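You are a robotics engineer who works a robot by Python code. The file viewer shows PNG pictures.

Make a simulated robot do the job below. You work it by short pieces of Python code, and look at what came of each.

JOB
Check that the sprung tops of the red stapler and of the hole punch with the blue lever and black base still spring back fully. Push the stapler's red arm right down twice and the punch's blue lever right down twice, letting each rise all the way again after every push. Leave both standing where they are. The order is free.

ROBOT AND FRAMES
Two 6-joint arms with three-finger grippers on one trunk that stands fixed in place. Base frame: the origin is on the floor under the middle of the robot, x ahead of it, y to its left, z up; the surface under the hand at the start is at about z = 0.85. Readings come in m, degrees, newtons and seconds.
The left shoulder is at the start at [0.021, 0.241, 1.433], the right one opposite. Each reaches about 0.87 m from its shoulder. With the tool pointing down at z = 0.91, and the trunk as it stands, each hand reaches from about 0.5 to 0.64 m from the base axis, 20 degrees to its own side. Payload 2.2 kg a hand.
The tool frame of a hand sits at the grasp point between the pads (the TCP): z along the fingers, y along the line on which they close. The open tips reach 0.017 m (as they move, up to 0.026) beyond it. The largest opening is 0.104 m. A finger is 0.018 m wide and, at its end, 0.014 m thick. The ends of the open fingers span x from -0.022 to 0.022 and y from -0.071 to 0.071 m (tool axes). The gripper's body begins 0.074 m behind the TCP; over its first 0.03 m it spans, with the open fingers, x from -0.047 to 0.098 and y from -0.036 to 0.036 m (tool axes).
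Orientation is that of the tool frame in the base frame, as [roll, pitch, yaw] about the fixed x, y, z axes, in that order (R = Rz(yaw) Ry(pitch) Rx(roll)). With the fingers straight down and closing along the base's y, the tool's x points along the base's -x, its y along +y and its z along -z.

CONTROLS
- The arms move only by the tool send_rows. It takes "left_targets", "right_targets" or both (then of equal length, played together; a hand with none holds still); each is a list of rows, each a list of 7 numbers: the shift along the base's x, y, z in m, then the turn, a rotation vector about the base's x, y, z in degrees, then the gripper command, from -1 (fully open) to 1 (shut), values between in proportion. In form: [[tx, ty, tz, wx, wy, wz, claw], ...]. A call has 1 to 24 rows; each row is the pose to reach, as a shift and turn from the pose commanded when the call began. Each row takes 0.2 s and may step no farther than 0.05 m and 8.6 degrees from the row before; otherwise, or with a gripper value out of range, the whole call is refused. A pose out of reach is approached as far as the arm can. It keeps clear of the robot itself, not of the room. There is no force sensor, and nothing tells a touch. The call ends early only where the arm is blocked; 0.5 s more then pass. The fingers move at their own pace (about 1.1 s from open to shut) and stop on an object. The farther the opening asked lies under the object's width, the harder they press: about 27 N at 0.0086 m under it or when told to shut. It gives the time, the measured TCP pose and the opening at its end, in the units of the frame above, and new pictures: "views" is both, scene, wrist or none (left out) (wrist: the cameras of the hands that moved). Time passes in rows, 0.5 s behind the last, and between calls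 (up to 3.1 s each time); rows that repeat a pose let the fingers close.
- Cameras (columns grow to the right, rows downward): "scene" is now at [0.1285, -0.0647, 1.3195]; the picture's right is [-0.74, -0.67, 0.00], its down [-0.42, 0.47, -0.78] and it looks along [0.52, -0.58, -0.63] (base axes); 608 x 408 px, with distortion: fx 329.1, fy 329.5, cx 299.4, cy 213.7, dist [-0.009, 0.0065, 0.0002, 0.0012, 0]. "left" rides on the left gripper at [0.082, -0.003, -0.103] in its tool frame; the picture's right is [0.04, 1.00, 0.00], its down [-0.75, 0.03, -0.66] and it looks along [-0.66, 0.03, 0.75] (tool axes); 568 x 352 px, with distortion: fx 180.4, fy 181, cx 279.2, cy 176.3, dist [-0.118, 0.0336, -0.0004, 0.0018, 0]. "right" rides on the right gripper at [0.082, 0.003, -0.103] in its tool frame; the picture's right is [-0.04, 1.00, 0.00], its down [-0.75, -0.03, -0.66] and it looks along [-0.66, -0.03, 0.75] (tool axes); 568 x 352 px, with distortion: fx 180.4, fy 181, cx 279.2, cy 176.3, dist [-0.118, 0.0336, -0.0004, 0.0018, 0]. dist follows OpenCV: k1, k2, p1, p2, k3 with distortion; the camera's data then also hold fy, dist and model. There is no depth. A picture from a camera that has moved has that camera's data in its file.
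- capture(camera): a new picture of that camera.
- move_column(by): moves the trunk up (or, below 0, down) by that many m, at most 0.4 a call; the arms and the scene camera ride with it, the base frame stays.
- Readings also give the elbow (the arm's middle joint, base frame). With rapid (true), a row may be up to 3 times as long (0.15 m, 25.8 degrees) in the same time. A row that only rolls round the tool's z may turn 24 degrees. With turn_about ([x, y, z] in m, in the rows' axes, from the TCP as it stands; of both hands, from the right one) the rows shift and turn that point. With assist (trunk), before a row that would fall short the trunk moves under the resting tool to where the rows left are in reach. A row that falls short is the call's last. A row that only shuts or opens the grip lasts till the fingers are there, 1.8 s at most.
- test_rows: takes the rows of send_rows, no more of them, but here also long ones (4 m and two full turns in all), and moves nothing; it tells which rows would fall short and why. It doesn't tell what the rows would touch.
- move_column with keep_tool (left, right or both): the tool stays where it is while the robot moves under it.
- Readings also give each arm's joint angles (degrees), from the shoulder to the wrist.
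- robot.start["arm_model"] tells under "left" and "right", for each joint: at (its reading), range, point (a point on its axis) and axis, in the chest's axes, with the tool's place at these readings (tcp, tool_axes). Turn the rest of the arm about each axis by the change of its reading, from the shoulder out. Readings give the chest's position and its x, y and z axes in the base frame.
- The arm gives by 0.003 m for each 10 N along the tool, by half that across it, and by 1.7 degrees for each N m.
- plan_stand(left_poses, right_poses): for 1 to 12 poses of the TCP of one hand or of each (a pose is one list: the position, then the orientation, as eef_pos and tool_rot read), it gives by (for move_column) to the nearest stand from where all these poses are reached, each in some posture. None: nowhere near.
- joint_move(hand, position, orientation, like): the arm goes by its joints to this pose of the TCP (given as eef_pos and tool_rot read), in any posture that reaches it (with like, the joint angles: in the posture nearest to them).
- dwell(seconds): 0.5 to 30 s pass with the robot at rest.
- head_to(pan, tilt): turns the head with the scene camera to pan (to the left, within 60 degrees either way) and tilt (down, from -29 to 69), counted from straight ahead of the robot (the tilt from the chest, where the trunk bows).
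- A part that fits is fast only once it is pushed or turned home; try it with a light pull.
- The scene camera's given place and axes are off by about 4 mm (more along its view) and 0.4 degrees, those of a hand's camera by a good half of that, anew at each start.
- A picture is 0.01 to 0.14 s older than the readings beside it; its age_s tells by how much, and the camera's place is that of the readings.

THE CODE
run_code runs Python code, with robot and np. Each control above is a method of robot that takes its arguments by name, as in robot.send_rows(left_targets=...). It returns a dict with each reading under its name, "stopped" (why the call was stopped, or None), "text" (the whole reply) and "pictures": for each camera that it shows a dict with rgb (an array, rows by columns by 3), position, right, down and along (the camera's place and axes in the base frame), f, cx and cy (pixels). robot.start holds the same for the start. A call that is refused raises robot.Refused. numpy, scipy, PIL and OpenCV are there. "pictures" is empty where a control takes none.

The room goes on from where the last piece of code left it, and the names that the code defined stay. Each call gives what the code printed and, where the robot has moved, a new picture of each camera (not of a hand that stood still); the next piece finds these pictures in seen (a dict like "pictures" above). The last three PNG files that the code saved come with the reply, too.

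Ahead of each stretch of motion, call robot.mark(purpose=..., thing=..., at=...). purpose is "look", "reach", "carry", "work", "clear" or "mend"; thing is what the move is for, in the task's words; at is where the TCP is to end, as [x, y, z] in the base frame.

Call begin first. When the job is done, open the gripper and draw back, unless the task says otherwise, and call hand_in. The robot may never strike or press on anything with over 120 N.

Request:
begin()

```text
The code runs in /workdir/runs/start0.
t: 0.0
left_eef_pos: [0.6149, 0.2413, 1.0768]
left_tool_rot: [-180.0, 0.1, 179.9]
left_gripper_width: 0.1038
left_joint angles: [49.5, 0.0, 0.0, 56.4, 0.0, -105.8, -0.1]
left_elbow: [0.2982, 0.2437, 1.2324]
right_eef_pos: [0.3763, -0.5022, 1.2038]
right_tool_rot: [-180.0, 0.0, -179.9]
right_gripper_width: 0.1039
right_joint angles: [-18.3, 110.4, 0.0, 107.2, 104.0, -66.4, 17.6]
right_elbow: [0.0867, -0.5635, 1.5357]
trunk travel left (down, up): [-0.625, 0.117]
chest position: [0.0015, 0.0007, 1.4336]
chest axes: [[1.0, 0.0, -0.0032], [0.0, 1.0, 0.0001], [0.0032, -0.0001, 1.0]]
head pan, tilt: [-48.2, 39.1]
at 0 s; pictures: scene, right, left
```

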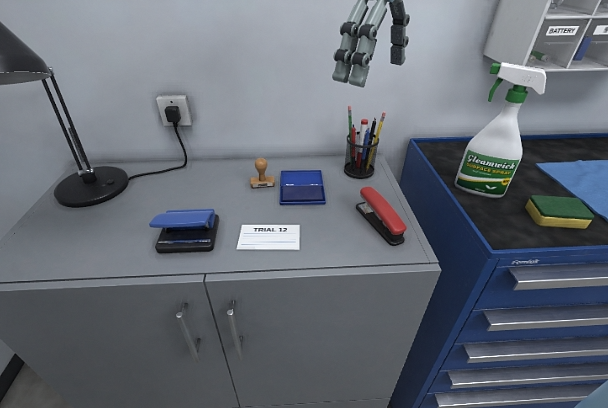

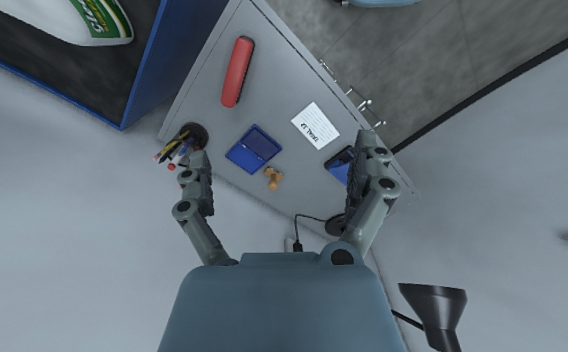

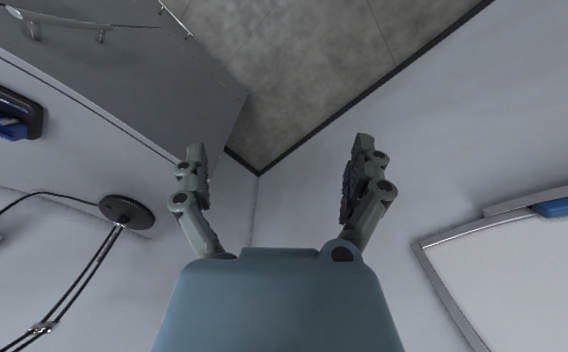

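```python
import numpy as np, cv2
from PIL import Image
print(robot.start.keys())
for k,v in robot.start.items():
    if k not in ('pictures','text'): print(k, v)
P=robot.start['pictures']
for k,v in P.items():
    print(k,{a:(b if a!='rgb' else b.shape) for a,b in v.items()})
def crop(p,box,s,name):
    im=Image.fromarray(p['rgb']).crop(box)
    im=im.resize((im.width*s,im.height*s),Image.BICUBIC); im.save(name)
crop(P['scene'],(330,165,430,265),9,'st.png')
crop(P['scene'],(135,185,235,270),9,'pu.png')
crop(P['right'],(170,10,400,240),4,'r.png')
```

```text
dict_keys(['stopped', 'text', 't', 'left_eef_pos', 'left_tool_rot', 'left_gripper_width', 'left_joint angles', 'left_elbow', 'right_eef_pos', 'right_tool_rot', 'right_gripper_width', 'right_joint angles', 'right_elbow', 'trunk travel left (down, up)', 'chest position', 'chest axes', 'head pan, tilt', 'pictures', 'arm_model'])
stopped None
t 0.0
left_eef_pos [0.6149, 0.2413, 1.0768]
left_tool_rot [-180.0, 0.1, 179.9]
left_gripper_width 0.1038
left_joint angles [49.5, 0.0, 0.0, 56.4, 0.0, -105.8, -0.1]
left_elbow [0.2982, 0.2437, 1.2324]
right_eef_pos [0.3763, -0.5022, 1.2038]
right_tool_rot [-180.0, 0.0, -179.9]
right_gripper_width 0.1039
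right_joint angles [-18.3, 110.4, 0.0, 107.2, 104.0, -66.4, 17.6]
right_elbow [0.0867, -0.5635, 1.5357]
trunk travel left (down, up) [-0.625, 0.117]
chest position [0.0015, 0.0007, 1.4336]
chest axes [[1.0, 0.0, -0.0032], [0.0, 1.0, 0.0001], [0.0032, -0.0001, 1.0]]
head pan, tilt [-48.2, 39.1]
arm_model {'left': {'at': [49.54, -0.02, 0.0, 56.42, -0.05, -105.81, -0.05], 'range': [[-66.0, 170.0], [-23.0, 147.0], [0.0, 0.0], [2.0, 144.0], [-164.0, 164.0], [-115.0, 115.0], [-172.0, 172.0]], 'point': [[0.0194, 0.1704, 0.0002], [0.0194, 0.2414, 0.0002], [0.0978, 0.2414, -0.0666], [0.3004, 0.2413, -0.1992], [0.4062, 0.2412, -0.2006], [0.6133, 0.2412, -0.1413], [0.6135, 0.2412, -0.1963]], 'axis': [[0.0, -1.0, 0.0001], [0.6486, 0.0001, 0.7611], [0.0, 0.0, 0.0], [-0.0002, -1.0, 0.0003], [-0.9614, 0.0001, -0.2753], [0.0, -1.0, -0.0005], [-0.003, -0.0005, 1.0]], 'slides': [False, False, False, False, False, False, False], 'tcp': [0.6139, 0.2413, -0.3535], 'tool_axes': [[-1.0, 0.0009, -0.003], [0.0009, 1.0, 0.0005], [0.003, 0.0005, -1.0]]}, 'right': {'at': [-18.25, 110.35, 0.0, 107.22, 103.97, -66.45, 17.57], 'range': [[-66.0, 170.0], [-23.0, 147.0], [0.0, 0.0], [2.0, 144.0], [-164.0, 164.0], [-115.0, 115.0], [-172.0, 172.0]], 'point': [[0.0194, -0.17, 0.0003], [0.0194, -0.241, 0.0003], [0.0306, -0.3375, 0.0343], [0.0857, -0.5627, 0.1042], [0.1861, -0.5619, 0.0708], [0.3746, -0.5021, -0.0147], [0.3748, -0.5021, -0.0697]], 'axis': [[0.0, -1.0, 0.0001], [-0.9498, 0.0, 0.3128], [0.0, 0.0, 0.0], [0.2933, 0.3479, 0.8905], [0.8751, 0.2774, -0.3966], [0.3028, -0.953, 0.0015], [0.0035, -0.0004, -1.0]], 'slides': [False, False, False, False, False, False, False], 'tcp': [0.3753, -0.5022, -0.2269], 'tool_axes': [[-1.0, -0.0009, -0.0035], [-0.0009, 1.0, -0.0004], [0.0035, -0.0004, -1.0]]}}
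scene {'position': array([ 0.1285, -0.0647,  1.3195]), 'right': array([-7.45e-01, -6.67e-01,  2.00e-04]), 'down': array([-0.4212,  0.4702, -0.7755]), 'along': array([ 0.5172, -0.5779, -0.6313]), 'f': 329.1, 'cx': 299.4, 'cy': 213.7, 'fy': 329.5, 'dist': array([-0.009 ,  0.0065,  0.0002,  0.0012,  0.    ]), 'model': 'radial', 'age_s': 0.042, 'rgb': (408, 608, 3)}
right {'position': array([ 0.2943, -0.4996,  1.3081]), 'right': array([ 4.010e-02,  9.992e-01, -8.000e-04]), 'down': array([ 0.7534, -0.0297,  0.6569]), 'along': array([ 0.6564, -0.0271, -0.754 ]), 'f': 180.4, 'cx': 279.2, 'cy': 176.3, 'fy': 181.0, 'dist': array([-0.118 ,  0.0336, -0.0004,  0.0018,  0.    ]), 'model': 'radial', 'age_s': 0.03, 'rgb': (352, 568, 3)}
left {'position': array([0.5325, 0.2381, 1.1803]), 'right': array([-0.0399,  0.9992,  0.0018]), 'down': array([0.7541, 0.0289, 0.6561]), 'along': array([ 0.6556,  0.0275, -0.7546]), 'f': 180.4, 'cx': 279.2, 'cy': 176.3, 'fy': 181.0, 'dist': array([-0.118 ,  0.0336, -0.0004,  0.0018,  0.    ]), 'model': 'radial', 'age_s': 0.022, 'rgb': (352, 568, 3)}
at 0 s; pictures: st.png, pu.png, r.png
```

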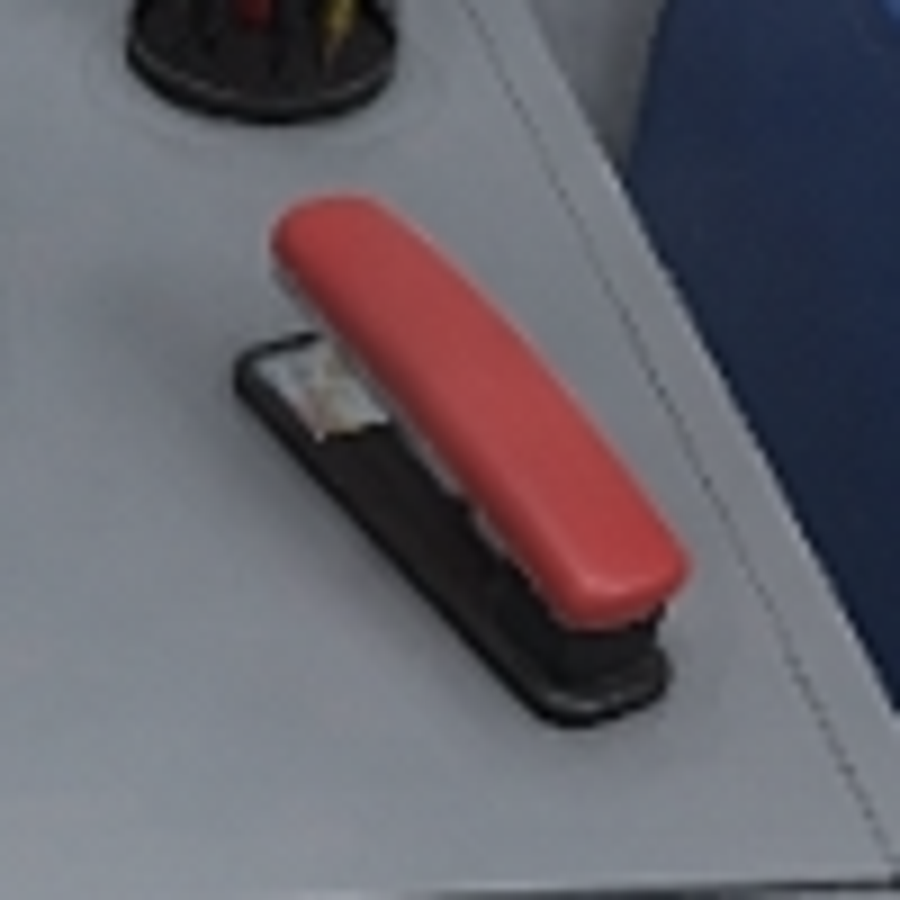

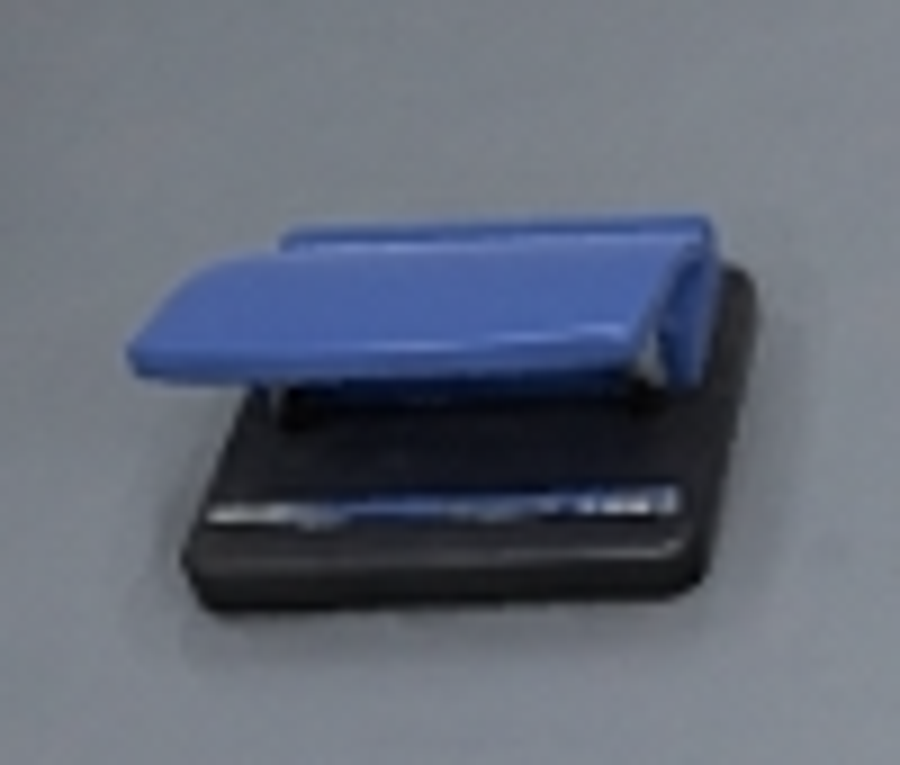

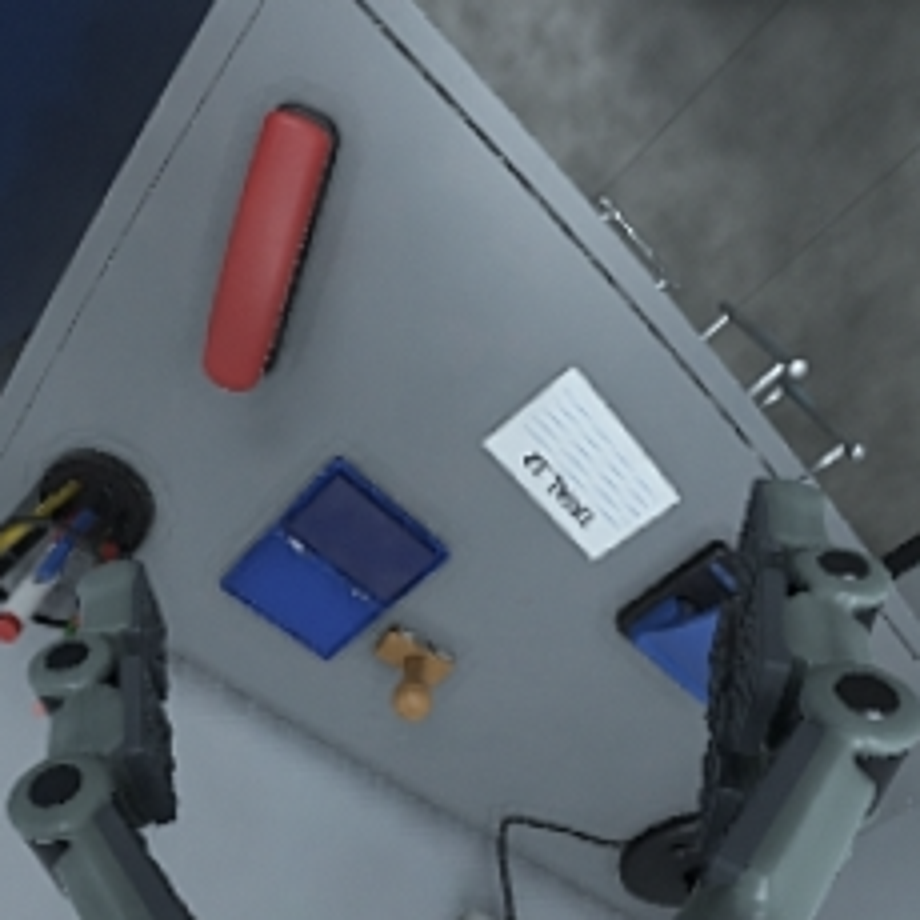

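```python
def KD(p):
    return np.array([[p['f'],0,p['cx']],[0,p.get('fy',p['f']),p['cy']],[0,0,1.]]), np.array(p['dist'],float)
def RR(p):
    R=np.array([p['right'],p['down'],p['along']],float).T
    u,s,vt=np.linalg.svd(R); return u@vt
def ray(p,uv):
    K,D=KD(p)
    n=cv2.undistortPointsIter(np.array([[uv]],float),K,D,None,None,(3,100,1e-9))[0,0]
    d=RR(p)@np.array([n[0],n[1],1]); return np.array(p['position'],float), d/np.linalg.norm(d)
def onz(p,uv,z):
    o,d=ray(p,uv); return o+d*(z-o[2])/d[2]
def proj(p,X):
    K,D=KD(p); X=np.atleast_2d(np.array(X,float))
    c=(X-p['position'])@RR(p)
    return cv2.projectPoints(c,np.zeros(3),np.zeros(3),K,D)[0][:,0]
def tri(*obs):
    A=np.zeros((3,3));b=np.zeros(3);rs=[]
    for p,uv in obs:
        o,d=ray(p,uv);M=np.eye(3)-np.outer(d,d);A+=M;b+=M@o;rs.append((o,d))
    X=np.linalg.solve(A,b)
    return X.round(4),[round(float(np.linalg.norm(np.cross(X-o,d))),4) for o,d in rs]
np.set_printoptions(suppress=True,precision=4,linewidth=160)
S=P['scene'];Rr=P['right'];L=P['left']
def rc(x,y): return (170+(x+.5)/4-.5,10+(y+.5)/4-.5)
def sc(x,y): return (330+(x+.5)/9-.5,165+(y+.5)/9-.5)
def pc(x,y): return (135+(x+.5)/9-.5,185+(y+.5)/9-.5)
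crop(S,(225,150,345,260),8,'a.png')
crop(L,(0,60,120,180),8,'b.png')
print('card', tri((S,(300,224.5)),(Rr,rc(483,443))), tri((S,(299.5,249.5)),(Rr,rc(573,367))),tri((S,(236.5,249)),(Rr,rc(680,498))),tri((S,(241.5,224.5)),(Rr,rc(594,559))))
print('stapler front top', tri((S,sc(320,210)),(Rr,rc(232,385))))
print('stapler rear top', tri((S,sc(640,595)),(Rr,rc(300,115))))
for n,uv in dict(a=sc(235,385),b=sc(560,722),c=sc(668,690)).items(): print(n,onz(S,uv,0.85))
for n,uv in dict(a=pc(200,610),b=pc(700,595),c=pc(760,300)).items(): print(n,onz(S,uv,0.85))
```

```text
card (array([ 0.4996, -0.4784,  0.8376]), [0.0023, 0.0023]) (array([ 0.4493, -0.4202,  0.8367]), [0.0025, 0.0025]) (array([ 0.5462, -0.3347,  0.837 ]), [0.0022, 0.0022]) (array([ 0.5982, -0.3926,  0.8359]), [0.0018, 0.0018])
stapler front top (array([ 0.4331, -0.6274,  0.8901]), [0.0023, 0.0023])
stapler rear top (array([ 0.3057, -0.5702,  0.8725]), [0.0002, 0.0002])
a [ 0.4317 -0.5987  0.85  ]
b [ 0.3074 -0.5451  0.85  ]
c [ 0.2943 -0.5707  0.85  ]
a [ 0.6429 -0.2159  0.85  ]
b [ 0.5646 -0.2923  0.85  ]
c [ 0.6367 -0.364   0.85  ]
at 0 s; pictures: a.png, b.png
```

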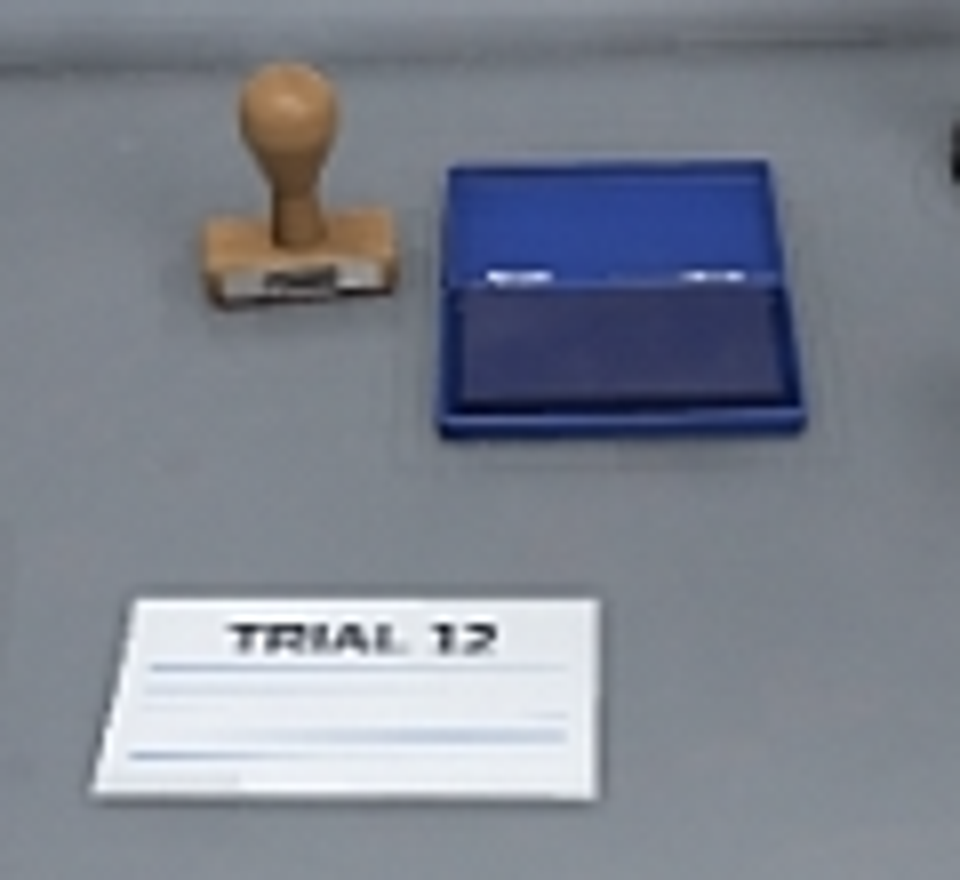

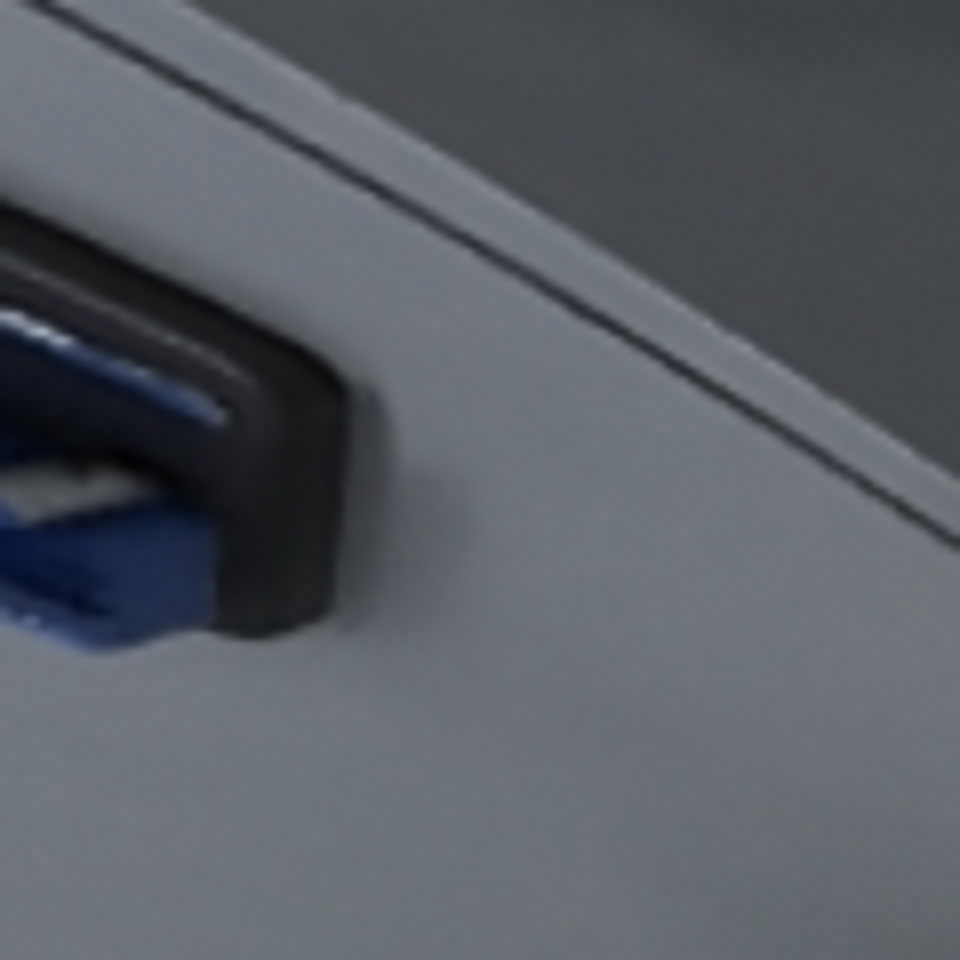

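```python
from scipy.spatial.transform import Rotation as Rot
crop(S,(330,90,410,190),8,'a.png')
crop(Rr,(135,105,235,205),8,'b.png')
crop(Rr,(305,125,385,205),10,'c.png')
print('pen red cap',tri((S,(364.5,121.5)),(Rr,(171.5,166.5))))
print('stamp knob',tri((S,(260.6,163.5)),(Rr,rc(412,702))))
print('pad corners',tri((S,(225+803/8,150+412/8)),(Rr,rc(338,458))),tri((S,(225+440/8,150+418/8)),(Rr,rc(450,552))))
print('cup',onz(S,(359,172),0.84))
print('cab corner',onz(S,(440,268),0.84),onz(Rr,(239,-8),0.84))
for yaw in (180,155,135):
    print(yaw, robot.plan_stand(right_poses=[[0.42,-0.62,0.875,180,0,yaw],[0.42,-0.62,0.96,180,0,yaw]]).get('text'))
    print(yaw, robot.plan_stand(right_poses=[[0.42,-0.62,0.875,180,0,yaw],[0.42,-0.62,0.96,180,0,yaw],[0.63,-0.28,0.875,180,0,yaw],[0.63,-0.28,0.98,180,0,yaw]]).get('text'))
```

```text
pen red cap (array([ 0.5445, -0.7785,  0.9688]), [0.0022, 0.0022])
stamp knob (array([ 0.6853, -0.5372,  0.8961]), [0.0028, 0.0028])
pad corners (array([ 0.5056, -0.5784,  0.8418]), [0.0011, 0.0011]) (array([ 0.5848, -0.5032,  0.8421]), [0.0011, 0.0011])
cup [ 0.5203 -0.7466  0.84  ]
cab corner [ 0.2103 -0.5608  0.84  ] [ 0.2306 -0.5757  0.84  ]
180 by: -0.3
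180 by: None
155 by: -0.3
155 by: None
135 by: -0.3
135 by: None
at 0 s; pictures: scene, a.png, b.png, c.png
```

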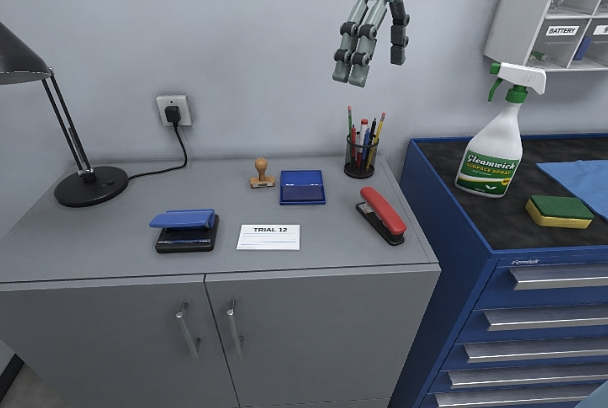

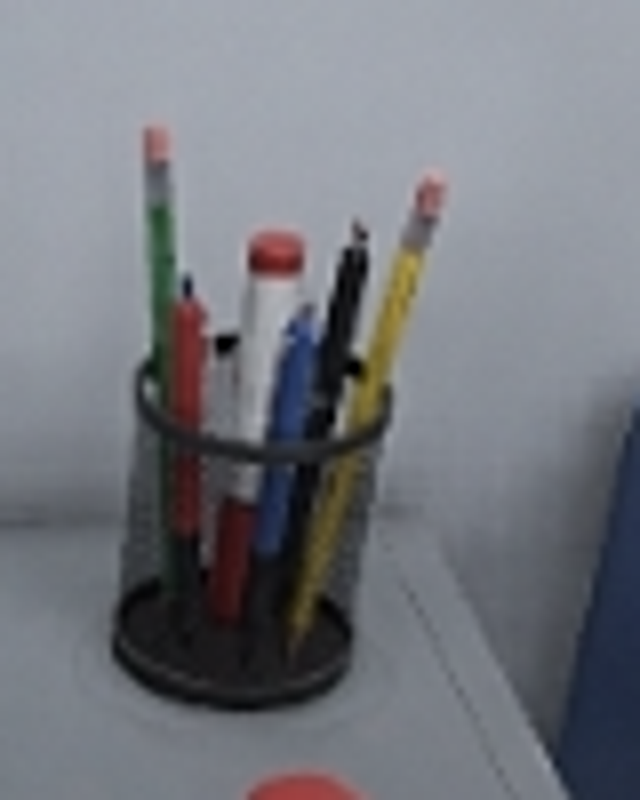

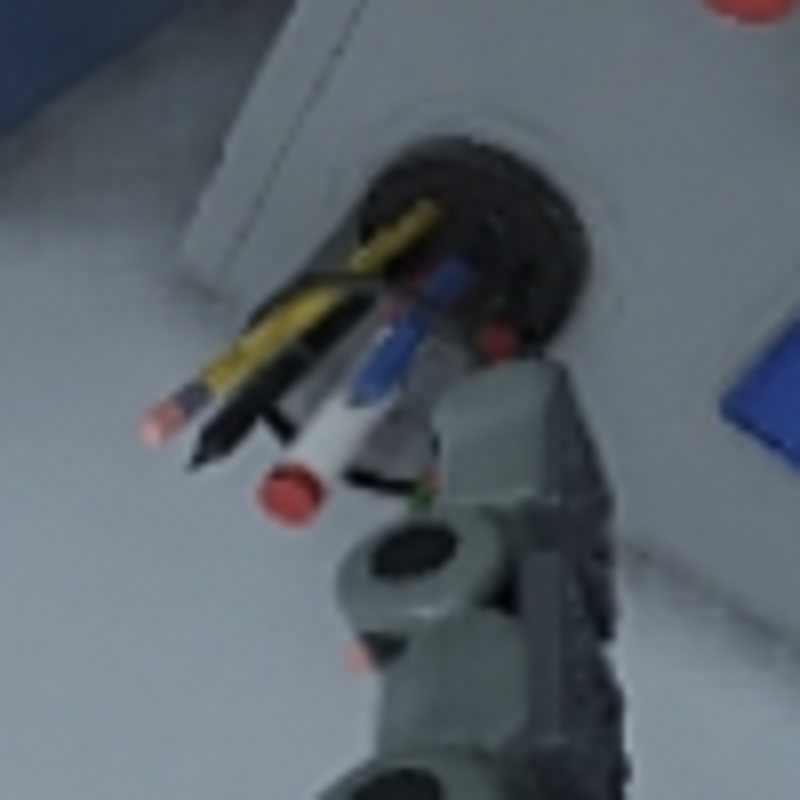

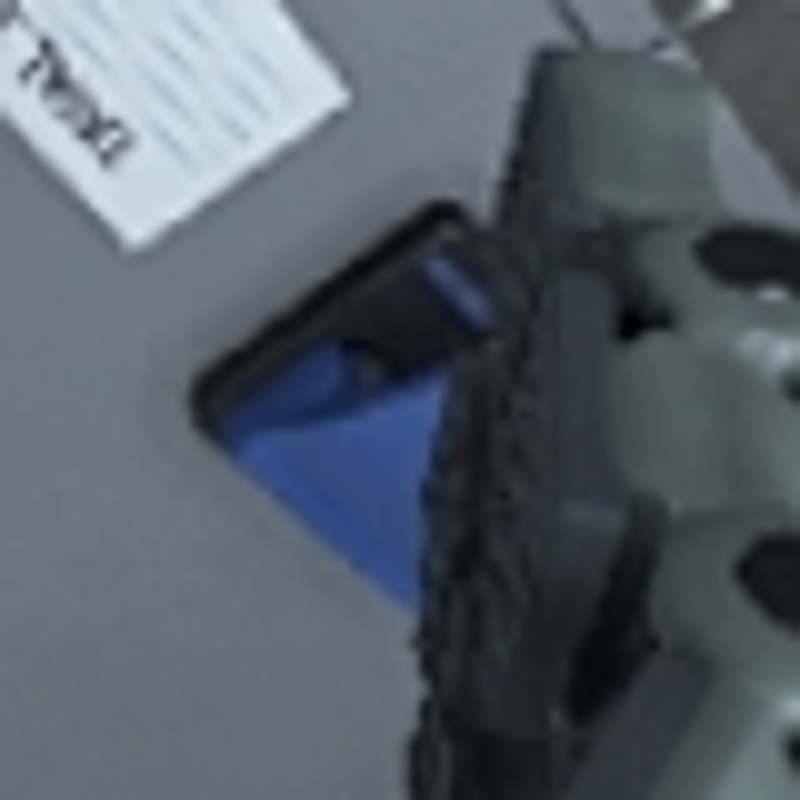

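```python
def toolR(az,lean,spin=0):
    # az: azimuth (deg) to which the fingers lean; tool x points back to the robot at spin 0
    R=Rot.from_euler('z',az,degrees=True)*Rot.from_euler('y',-lean,degrees=True)*Rot.from_euler('z',spin,degrees=True)*Rot.from_euler('xyz',[180,0,180],degrees=True)
    return R
def pose(p,R): return [float(x) for x in p]+[float(x) for x in R.as_euler('xyz',degrees=True)]
print(toolR(-25,10).as_matrix())
for lean in (0,5,10,15,20,25):
    a=robot.plan_stand(right_poses=[pose([0.42,-0.62,0.865],toolR(-25,lean)),pose([0.42,-0.62,0.95],toolR(-25,lean))])['text']
    b=robot.plan_stand(right_poses=[pose([0.62,-0.27,0.865],toolR(-45,lean)),pose([0.62,-0.27,0.96],toolR(-45,lean))])['text']
    c=robot.plan_stand(right_poses=[pose([0.62,-0.27,0.865],toolR(-10,lean,-35)),pose([0.62,-0.27,0.96],toolR(-10,lean,-35))])['text']
    print(lean,a,b,c)
print(robot.test_rows(right_targets=[[0.24,0.23,-0.33,0,0,-45,1]])['text'])
```

```text
[[-0.8925  0.4226  0.1574]
 [ 0.4162  0.9063 -0.0734]
 [-0.1736  0.     -0.9848]]
0 by: -0.3 by: None by: None
5 by: -0.3 by: None by: None
10 by: -0.2 by: -0.2 by: -0.2
15 by: -0.2 by: -0.2 by: -0.2
20 by: -0.1 by: -0.2 by: -0.2
25 by: -0.1 by: -0.2 by: -0.2
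right hand would fall short: row 1 (row 1: joint 2 at its end (1 is at the shoulder); short by 0.316 m and 30.0 degrees; the last pose is in reach with the trunk moved by -0.05 m; with assist the robot looks for a place from which the rows are in reach)
at 0 s; pictures: scene
```

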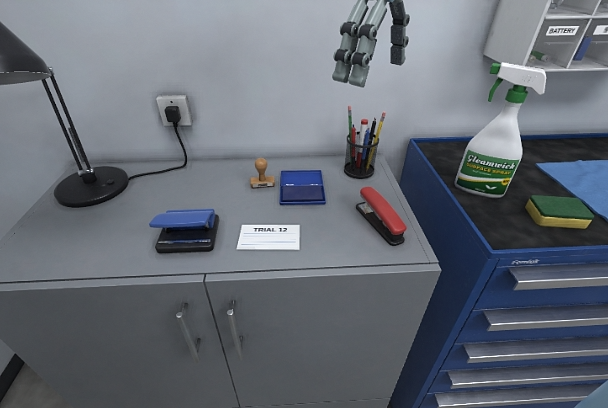

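```python
from scipy.optimize import least_squares
AM=robot.start['arm_model']['right']
at=np.array(AM['at']);pts=np.array(AM['point']);axs=np.array(AM['axis']);rng=np.array(AM['range'])
TA=np.array(AM['tool_axes']).T
def fk(q,chest,CA=np.eye(3)):
    R=np.eye(3);t=np.zeros(3);out=[]
    for i in range(7):
        out.append(R@pts[i]+t)
        if i==2: continue
        Ri=Rot.from_rotvec(axs[i]/np.linalg.norm(axs[i])*np.radians(q[i]-at[i])).as_matrix()
        t=R@(pts[i]-Ri@pts[i])+t; R=R@Ri
    return CA@(R@np.array(AM['tcp'])+t)+chest, CA@R@TA, np.array(out)@CA.T+chest
idx=[0,1,3,4,5,6]
def ik(p,R,chest,q0,CA=np.eye(3)):
    def f(x):
        q=np.zeros(7);q[idx]=x
        pp,RRr,_=fk(q,chest,CA)
        return np.r_[(pp-p)*100,Rot.from_matrix(RRr@R.as_matrix().T).as_rotvec()*20]
    x0=np.clip(np.array(q0,float)[idx],rng[idx,0]+.01,rng[idx,1]-.01)
    r=least_squares(f,x0,bounds=(rng[idx,0],rng[idx,1]))
    q=np.zeros(7);q[idx]=r.x
    return q.round(1),round(float(np.linalg.norm(r.fun)),2)
ch0=np.array(robot.start['chest position'])
for dz in (0,-0.2,-0.3):
  ch=ch0+[0,0,dz]
  print('dz',dz)
  for nm,p,R in (('start',np.array([0.376,-0.502,1.204+dz]),toolR(0,0)),('st up',[0.42,-0.62,0.96],toolR(-25,8)),('st',[0.42,-0.62,0.88],toolR(-25,8)),('pu up',[0.62,-0.27,0.96],toolR(-45,12)),('pu',[0.62,-0.27,0.88],toolR(-45,12))):
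    for q0 in (at,[40,30,0,60,40,-90,0]):
        q,e=ik(np.array(p),R,ch,q0); print(nm,q,e,fk(q,ch)[2][3].round(3))
```

```text
dz 0
start [-18.7 110.3   0.  107.1 103.9 -66.3  17.5] 0.0 [ 0.088 -0.562  1.537]
start [  12.9   69.7    0.   107.1   74.3 -108.2   16.9] 0.0 [ 0.077 -0.562  1.325]
st up [ 12.1  47.5   0.   66.4  45.2 -78.    7.9] 0.0 [ 0.099 -0.493  1.214]
st up [ 12.1  47.5   0.   66.4  45.2 -78.    7.9] 0.0 [ 0.099 -0.493  1.214]
st [ 17.8  39.8   0.   49.   39.1 -67.6  -0.7] 0.0 [ 0.131 -0.46   1.192]
st [ 17.8  39.8   0.   49.   39.1 -67.6  -0.7] 0.0 [ 0.131 -0.46   1.192]
pu up [-66.  147.    0.   96.8  95.3  12.7  95.8] 19.86 [ 0.296 -0.427  1.523]
pu up [ 41.7  -0.1   0.   48.3  -8.7 -81.6  45.7] 0.0 [ 0.272 -0.24   1.198]
pu [-66.  147.    0.   99.4 109.2  10.   81.7] 24.23 [ 0.296 -0.427  1.523]
pu [ 53.5  -0.1   0.   10.6 -10.3 -55.6  50.3] 0.19 [ 0.315 -0.24   1.254]
dz -0.2
start [-18.7 110.3   0.  107.1 103.9 -66.3  17.5] 0.0 [ 0.088 -0.562  1.337]
start [  12.9   69.7    0.   107.1   74.3 -108.2   16.9] 0.0 [ 0.077 -0.562  1.125]
st up [-34.3 113.1   0.   85.3 112.4 -50.2  22. ] 0.0 [ 0.122 -0.556  1.328]
st up [ 14.8  66.9   0.   85.3  63.  -95.4  20.1] 0.0 [ 0.085 -0.556  1.112]
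st [-53.2 120.    0.   80.8 126.1 -34.3  15.5] 0.0 [ 0.177 -0.537  1.312]
st [ 10.9  60.    0.   80.8  56.5 -88.6  16.9] 0.0 [ 0.083 -0.538  1.071]
pu up [-46.9 147.    0.  101.9  21.9   9.3 172. ] 15.61 [ 0.252 -0.427  1.408]
pu up [  49.2   -0.2    0.    71.4   -9.2 -111.8   41. ] 0.0 [ 0.301 -0.239  1.033]
pu [-56.8 147.    0.   98.8  66.7   9.9 125.8] 16.67 [ 0.278 -0.427  1.366]
pu [  43.9   -0.2    0.    66.2   -8.8 -101.4   42.7] 0.0 [ 0.281 -0.239  1.008]
dz -0.3
start [-18.7 110.3   0.  107.1 103.9 -66.3  17.5] 0.0 [ 0.088 -0.562  1.237]
start [  12.9   69.7    0.   107.1   74.3 -108.2   16.9] 0.0 [ 0.077 -0.562  1.025]
st up [-17.5 111.7   0.   86.1 109.6 -66.6  22.3] 0.0 [ 0.088 -0.559  1.246]
st up [  28.5   68.3    0.    86.1   63.4 -109.5   19.7] 0.0 [ 0.108 -0.559  1.037]
st [-30.1 112.    0.   85.9 110.7 -54.1  22.5] 0.0 [ 0.112 -0.558  1.23 ]
st [ 16.6  68.    0.   85.9  64.  -97.6  20.5] 0.0 [ 0.087 -0.559  1.02 ]
pu up [-34.2 147.    0.  105.  164.  -14.9  31.4] 15.21 [ 0.208 -0.427  1.355]
pu up [  58.4   -0.7    0.    69.9  -11.5 -115.    39.3] 3.05 [ 0.329 -0.236  0.98 ]
pu [-45.  147.    0.  102.7  21.8   9.3 172. ] 15.46 [ 0.246 -0.427  1.316]
pu [  50.9   -0.2    0.    72.1   -9.4 -114.1   40.6] 0.0 [ 0.306 -0.239  0.941]
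at 0 s; pictures: none, as the robot has not moved
```

```python
for dz in (-0.08,-0.12,-0.16):
  ch=ch0+[0,0,dz]
  for lean in (0,5,10):
    print('dz',dz,'lean',lean)
    for nm,p,R in (('st up',[0.42,-0.62,0.96],toolR(-25,lean)),('st',[0.42,-0.62,0.875],toolR(-25,lean)),('pu up',[0.615,-0.26,0.97],toolR(-45,lean)),('pu',[0.615,-0.26,0.875],toolR(-45,lean))):
        q,e=ik(np.array(p),R,ch,[40,30,0,60,40,-90,0]); print('   ',nm,q,e)
zt=0.835
print('punch base', [onz(S,pc(*u),zt) for u in ((195,615),(705,598),(762,305))])
def cc(x,y): return (305+(x+.5)/10-.5,125+(y+.5)/10-.5)
def lc(x,y): return (0+(x+.5)/8-.5,60+(y+.5)/8-.5)
print('lever rear right',tri((S,pc(712,222)),(Rr,cc(228,445))))
print('lever rear left',tri((S,pc(283,235)),(L,lc(100,648))))
print('strip left',tri((S,pc(208,515)),(L,lc(225,415))),'right',tri((S,pc(680,500)),(Rr,cc(432,262))))
for z in (0.88,0.89,0.90,0.91,0.92):
    a=onz(S,pc(130,350),z);b=onz(S,pc(638,340),z);print(z,a,b,(a+b)/2,np.linalg.norm(a-b))
```

```text
dz -0.08 lean 0
    st up [ 19.8  51.1   0.   68.5  47.4 -95.6   8.3] 0.0
    st [ 21.3  44.    0.   55.7  40.5 -85.6   1.9] 0.0
    pu up [  48.6    2.     0.    52.6    1.4 -101.3   43.7] 0.0
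    pu [ 50.6   1.8   0.   31.7   1.2 -82.3  43.5] 0.0
dz -0.08 lean 5
    st up [ 14.   54.    0.   74.1  50.9 -89.5  12.1] 0.0
    st [ 15.6  45.9   0.   62.2  43.5 -80.7   5.4] 0.0
    pu up [  45.5    0.7    0.    58.3   -3.  -100.3   43.9] 0.0
    pu [ 45.6   0.6   0.   40.9  -3.1 -83.   44.8] 0.0
dz -0.08 lean 10
    st up [  8.2  57.1   0.   79.   53.6 -82.5  15.9] 0.0
    st [ 10.2  47.7   0.   67.6  45.5 -75.1   8.8] 0.0
    pu up [ 42.6  -0.7   0.   63.1  -7.7 -98.6  43.8] 0.0
    pu [ 41.9  -0.6   0.   47.4  -7.6 -82.2  46. ] 0.0
dz -0.12 lean 0
    st up [ 20.7  54.2   0.   72.4  50.4 -99.9  10.6] 0.0
    st [ 20.   47.4   0.   62.6  43.8 -90.6   5.2] 0.0
    pu up [  50.1    2.1    0.    57.1    1.4 -107.3   43.8] 0.0
    pu [ 48.4   1.9   0.   43.1   1.3 -91.6  43.6] 0.0
dz -0.12 lean 5
    st up [ 14.7  57.7   0.   77.8  54.4 -93.1  14.5] 0.0
    st [ 14.3  49.7   0.   68.5  46.9 -85.1   8.8] 0.0
    pu up [  47.2    0.7    0.    62.5   -3.1 -106.1   43.5] 0.0
    pu [ 44.6   0.7   0.   50.   -3.  -91.1  44.4] 0.0
dz -0.12 lean 10
    st up [  8.3  61.6   0.   82.7  57.7 -85.3  18.5] 0.0
    st [  8.9  52.1   0.   73.7  49.1 -78.9  12.4] 0.0
    pu up [  44.5   -0.7    0.    67.1   -7.9 -104.4   43. ] 0.0
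    pu [ 41.4  -0.7   0.   55.4  -7.6 -89.7  45. ] 0.0
dz -0.16 lean 0
    st up [  22.7   56.9    0.    75.2   52.8 -104.1   12.3] 0.0
    st [ 19.7  50.7   0.   67.9  47.  -95.1   8. ] 0.0
    pu up [  52.3    2.1    0.    60.3    1.4 -112.6   43.8] 0.0
    pu [ 48.3   2.    0.   50.5   1.3 -98.8  43.7] 0.0
dz -0.16 lean 5
    st up [ 16.4  61.    0.   80.6  57.5 -96.8  16.3] 0.0
    st [ 14.   53.6   0.   73.5  50.5 -89.   11.7] 0.0
    pu up [  49.6    0.8    0.    65.4   -3.2 -111.5   43.2] 0.0
    pu [ 45.1   0.7   0.   56.4  -3.  -97.9  44. ] 0.0
dz -0.16 lean 10
    st up [  9.3  65.9   0.   85.4  61.7 -88.1  20.6] 0.0
    st [  8.2  56.6   0.   78.5  53.1 -82.2  15.5] 0.0
    pu up [  47.    -0.8    0.    69.9   -8.1 -109.8   42.3] 0.0
    pu [ 42.1  -0.7   0.   61.3  -7.7 -96.3  44.1] 0.0
punch base [array([ 0.6587, -0.2191,  0.835 ]), array([ 0.5769, -0.2998,  0.835 ]), array([ 0.651 , -0.3726,  0.835 ])]
lever rear right (array([ 0.6518, -0.3633,  0.868 ]), [0.0011, 0.0011])
lever rear left (array([ 0.7144, -0.2863,  0.8809]), [0.0044, 0.0044])
strip left (array([ 0.6605, -0.2308,  0.8627]), [0.0043, 0.0043]) right (array([ 0.5934, -0.3062,  0.8531]), [0.0027, 0.0027])
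0.88 [ 0.6969 -0.2381  0.88  ] [ 0.6135 -0.3175  0.88  ] [ 0.6552 -0.2778  0.88  ] 0.11513437808236958
0.89 [ 0.684  -0.2341  0.89  ] [ 0.6025 -0.3117  0.89  ] [ 0.6433 -0.2729  0.89  ] 0.11251471077674127
0.9 [ 0.6711 -0.2302  0.9   ] [ 0.5915 -0.306   0.9   ] [ 0.6313 -0.2681  0.9   ] 0.10989504347111276
0.91 [ 0.6581 -0.2262  0.91  ] [ 0.5804 -0.3002  0.91  ] [ 0.6193 -0.2632  0.91  ] 0.10727537616548428
0.92 [ 0.6452 -0.2223  0.92  ] [ 0.5694 -0.2945  0.92  ] [ 0.6073 -0.2584  0.92  ] 0.10465570885985588
at 0 s; pictures: none, as the robot has not moved
```

```python
ch=ch0+[0,0,-0.12]
q1,e=ik(np.array([0.412,-0.617,1.03]),toolR(0,0,66),ch,[20,55,0,70,50,-100,-80]);print(q1,e)
for z in (0.95,0.88): print(ik(np.array([0.412,-0.617,z]),toolR(0,0,66),ch,q1))
for s in np.linspace(0,1,9):
    q=at+(q1-at)*s
    p,R,J=fk(q,ch);print(round(s,2),p,R[:,2],J[3])
print('bottle base',tri((S,(481,196)),(Rr,(112,42))))
for z in (0.9,0.93,0.96): print(z,onz(S,(482,186),z), onz(S,(412,139),z),onz(Rr,(122,130),z))
```

```text
[  21.9   60.5    0.    79.2   57.3 -106.4  -75.8] 0.0
(array([ 17.6,  55.1,   0. ,  74.1,  52.1, -98.1, -79.1]), 0.0)
(array([ 17.2,  49. ,   0. ,  66.1,  46.1, -91. , -83.8]), 0.0)
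0.0 [ 0.3768 -0.5015  1.0867] [ 0.0035 -0.0004 -1.    ] [ 0.0872 -0.562   1.4178]
0.12 [ 0.3845 -0.5352  1.0938] [ 0.0505 -0.0295 -0.9983] [ 0.0697 -0.5731  1.3885]
0.25 [ 0.3888 -0.5658  1.0963] [ 0.0829 -0.0542 -0.9951] [ 0.0578 -0.5802  1.3563]
0.38 [ 0.3908 -0.5918  1.0937] [ 0.1003 -0.0717 -0.9924] [ 0.0519 -0.5833  1.3222]
0.5 [ 0.392  -0.612   1.0864] [ 0.1033 -0.0797 -0.9915] [ 0.0522 -0.5824  1.2876]
0.62 [ 0.3937 -0.6252  1.0749] [ 0.0932 -0.0765 -0.9927] [ 0.0589 -0.5774  1.2538]
0.75 [ 0.397  -0.6306  1.0605] [ 0.0714 -0.0615 -0.9956] [ 0.0714 -0.5684  1.2219]
0.88 [ 0.4029 -0.6278  1.0447] [ 0.0395 -0.0352 -0.9986] [ 0.0895 -0.5556  1.1931]
1.0 [ 0.4118 -0.6167  1.0296] [-0.0013  0.0004 -1.    ] [ 0.1122 -0.539   1.1686]
bottle base (array([ 0.2669, -0.9293,  0.7859]), [0.0244, 0.0244])
0.9 [ 0.2317 -0.7969  0.9   ] [ 0.4582 -0.9058  0.9   ] [ 0.4716 -0.9241  0.9   ]
0.93 [ 0.2243 -0.7445  0.93  ] [ 0.4347 -0.8456  0.93  ] [ 0.4586 -0.8929  0.93  ]
0.96 [ 0.2169 -0.6922  0.96  ] [ 0.4111 -0.7855  0.96  ] [ 0.4456 -0.8617  0.96  ]
at 0 s; pictures: none, as the robot has not moved
```

```python
robot.mark(purpose='reach',thing="red stapler's arm",at=[0.412,-0.617,0.95])
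r=robot.move_column(by=-0.12);print(r['text'])
S1=robot.capture(camera='scene')['pictures']['scene'];R1=robot.capture(camera='right')['pictures']['right'];L1=robot.capture(camera='left')['pictures']['left']
r=robot.joint_move(hand='right',position=[0.412,-0.617,1.03],orientation=[float(x) for x in toolR(0,0,66).as_euler('xyz',degrees=True)],like=[float(x) for x in q1]);print(r['text'])
```

```text
t: 2.1
left_eef_pos: [0.6152, 0.2407, 0.9573]
left_tool_rot: [-180.0, 0.1, 179.9]
left_gripper_width: 0.1038
left_joint angles: [49.6, 0.0, 0.0, 58.0, 0.0, -106.6, -0.1]
left_elbow: [0.299, 0.2433, 1.1085]
right_eef_pos: [0.3759, -0.5022, 1.085]
right_tool_rot: [-180.0, 0.0, -179.9]
right_gripper_width: 0.1039
right_joint angles: [-15.4, 107.9, 0.0, 107.9, 102.0, -68.8, 18.3]
right_elbow: [0.0849, -0.5668, 1.4037]
trunk travel left (down, up): [-0.505, 0.237]
chest position: [0.004, 0.0005, 1.3125]
chest axes: [[0.9998, 0.0, -0.0187], [0.0, 1.0, 0.0], [0.0187, 0.0, 0.9998]]
head pan, tilt: [-48.2, 39.1]
t: 4.4
left_eef_pos: [0.6151, 0.2408, 0.9569]
left_tool_rot: [179.9, 0.0, 179.9]
left_gripper_width: 0.1038
left_joint angles: [49.5, -0.1, 0.0, 58.2, -0.1, -106.7, 0.0]
left_elbow: [0.3022, 0.2385, 1.1077]
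right_eef_pos: [0.412, -0.6184, 1.0296]
right_tool_rot: [179.9, -0.1, -114.0]
right_gripper_width: 0.1039
right_joint angles: [21.8, 61.7, 0.0, 80.1, 58.9, -105.8, -75.1]
right_elbow: [0.1099, -0.5443, 1.1718]
trunk travel left (down, up): [-0.505, 0.237]
chest position: [0.0043, 0.0003, 1.3126]
chest axes: [[0.9998, 0.0001, -0.0189], [0.0, 1.0, 0.0002], [0.0189, -0.0002, 0.9998]]
head pan, tilt: [-48.2, 39.1]
at 4 s; pictures: scene, right, left
```

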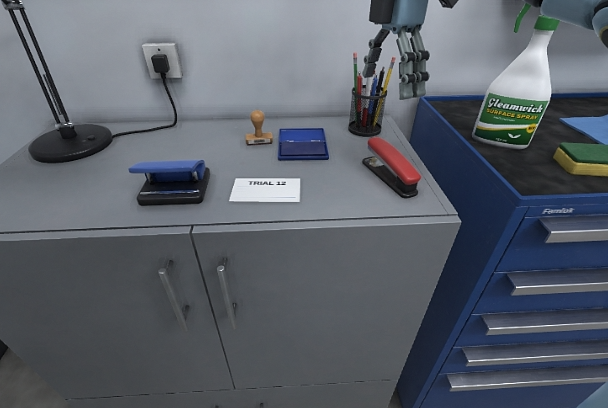

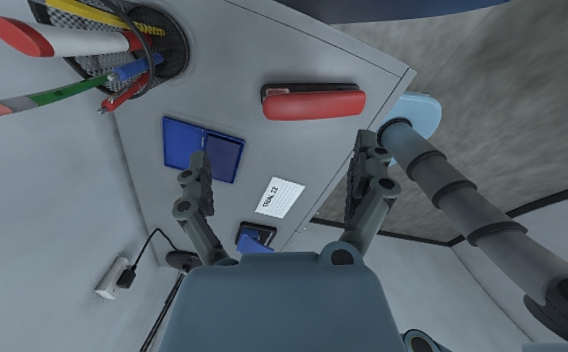

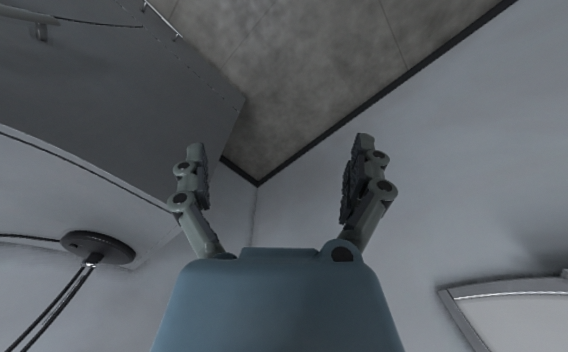

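```python
S2=seen['scene'];R2=seen['right']
print({k:v for k,v in S2.items() if k!='rgb'});print({k:v for k,v in R2.items() if k!='rgb'})
crop(S2,(345,120,435,210),10,'a.png')
crop(R2,(250,65,380,135),8,'b.png')
crop(R1,(190,5,290,125),8,'c.png')
```

```text
{'position': array([ 0.1299, -0.0647,  1.1986]), 'right': array([-0.745 , -0.6671,  0.0002]), 'down': array([-0.4213,  0.4703, -0.7755]), 'along': array([ 0.5172, -0.5778, -0.6314]), 'f': 329.1, 'cx': 299.4, 'cy': 213.7, 'fy': 329.5, 'dist': array([-0.009 ,  0.0065,  0.0002,  0.0012,  0.    ]), 'model': 'radial', 'age_s': 0.052}
{'position': array([ 0.3759, -0.6932,  1.1315]), 'right': array([-0.8971,  0.442 ,  0.0009]), 'down': array([0.3336, 0.6758, 0.6571]), 'along': array([ 0.2898,  0.5898, -0.7538]), 'f': 180.4, 'cx': 279.2, 'cy': 176.3, 'fy': 181.0, 'dist': array([-0.118 ,  0.0336, -0.0004,  0.0018,  0.    ]), 'model': 'radial', 'age_s': 0.041}
at 4 s; pictures: a.png, b.png, c.png
```

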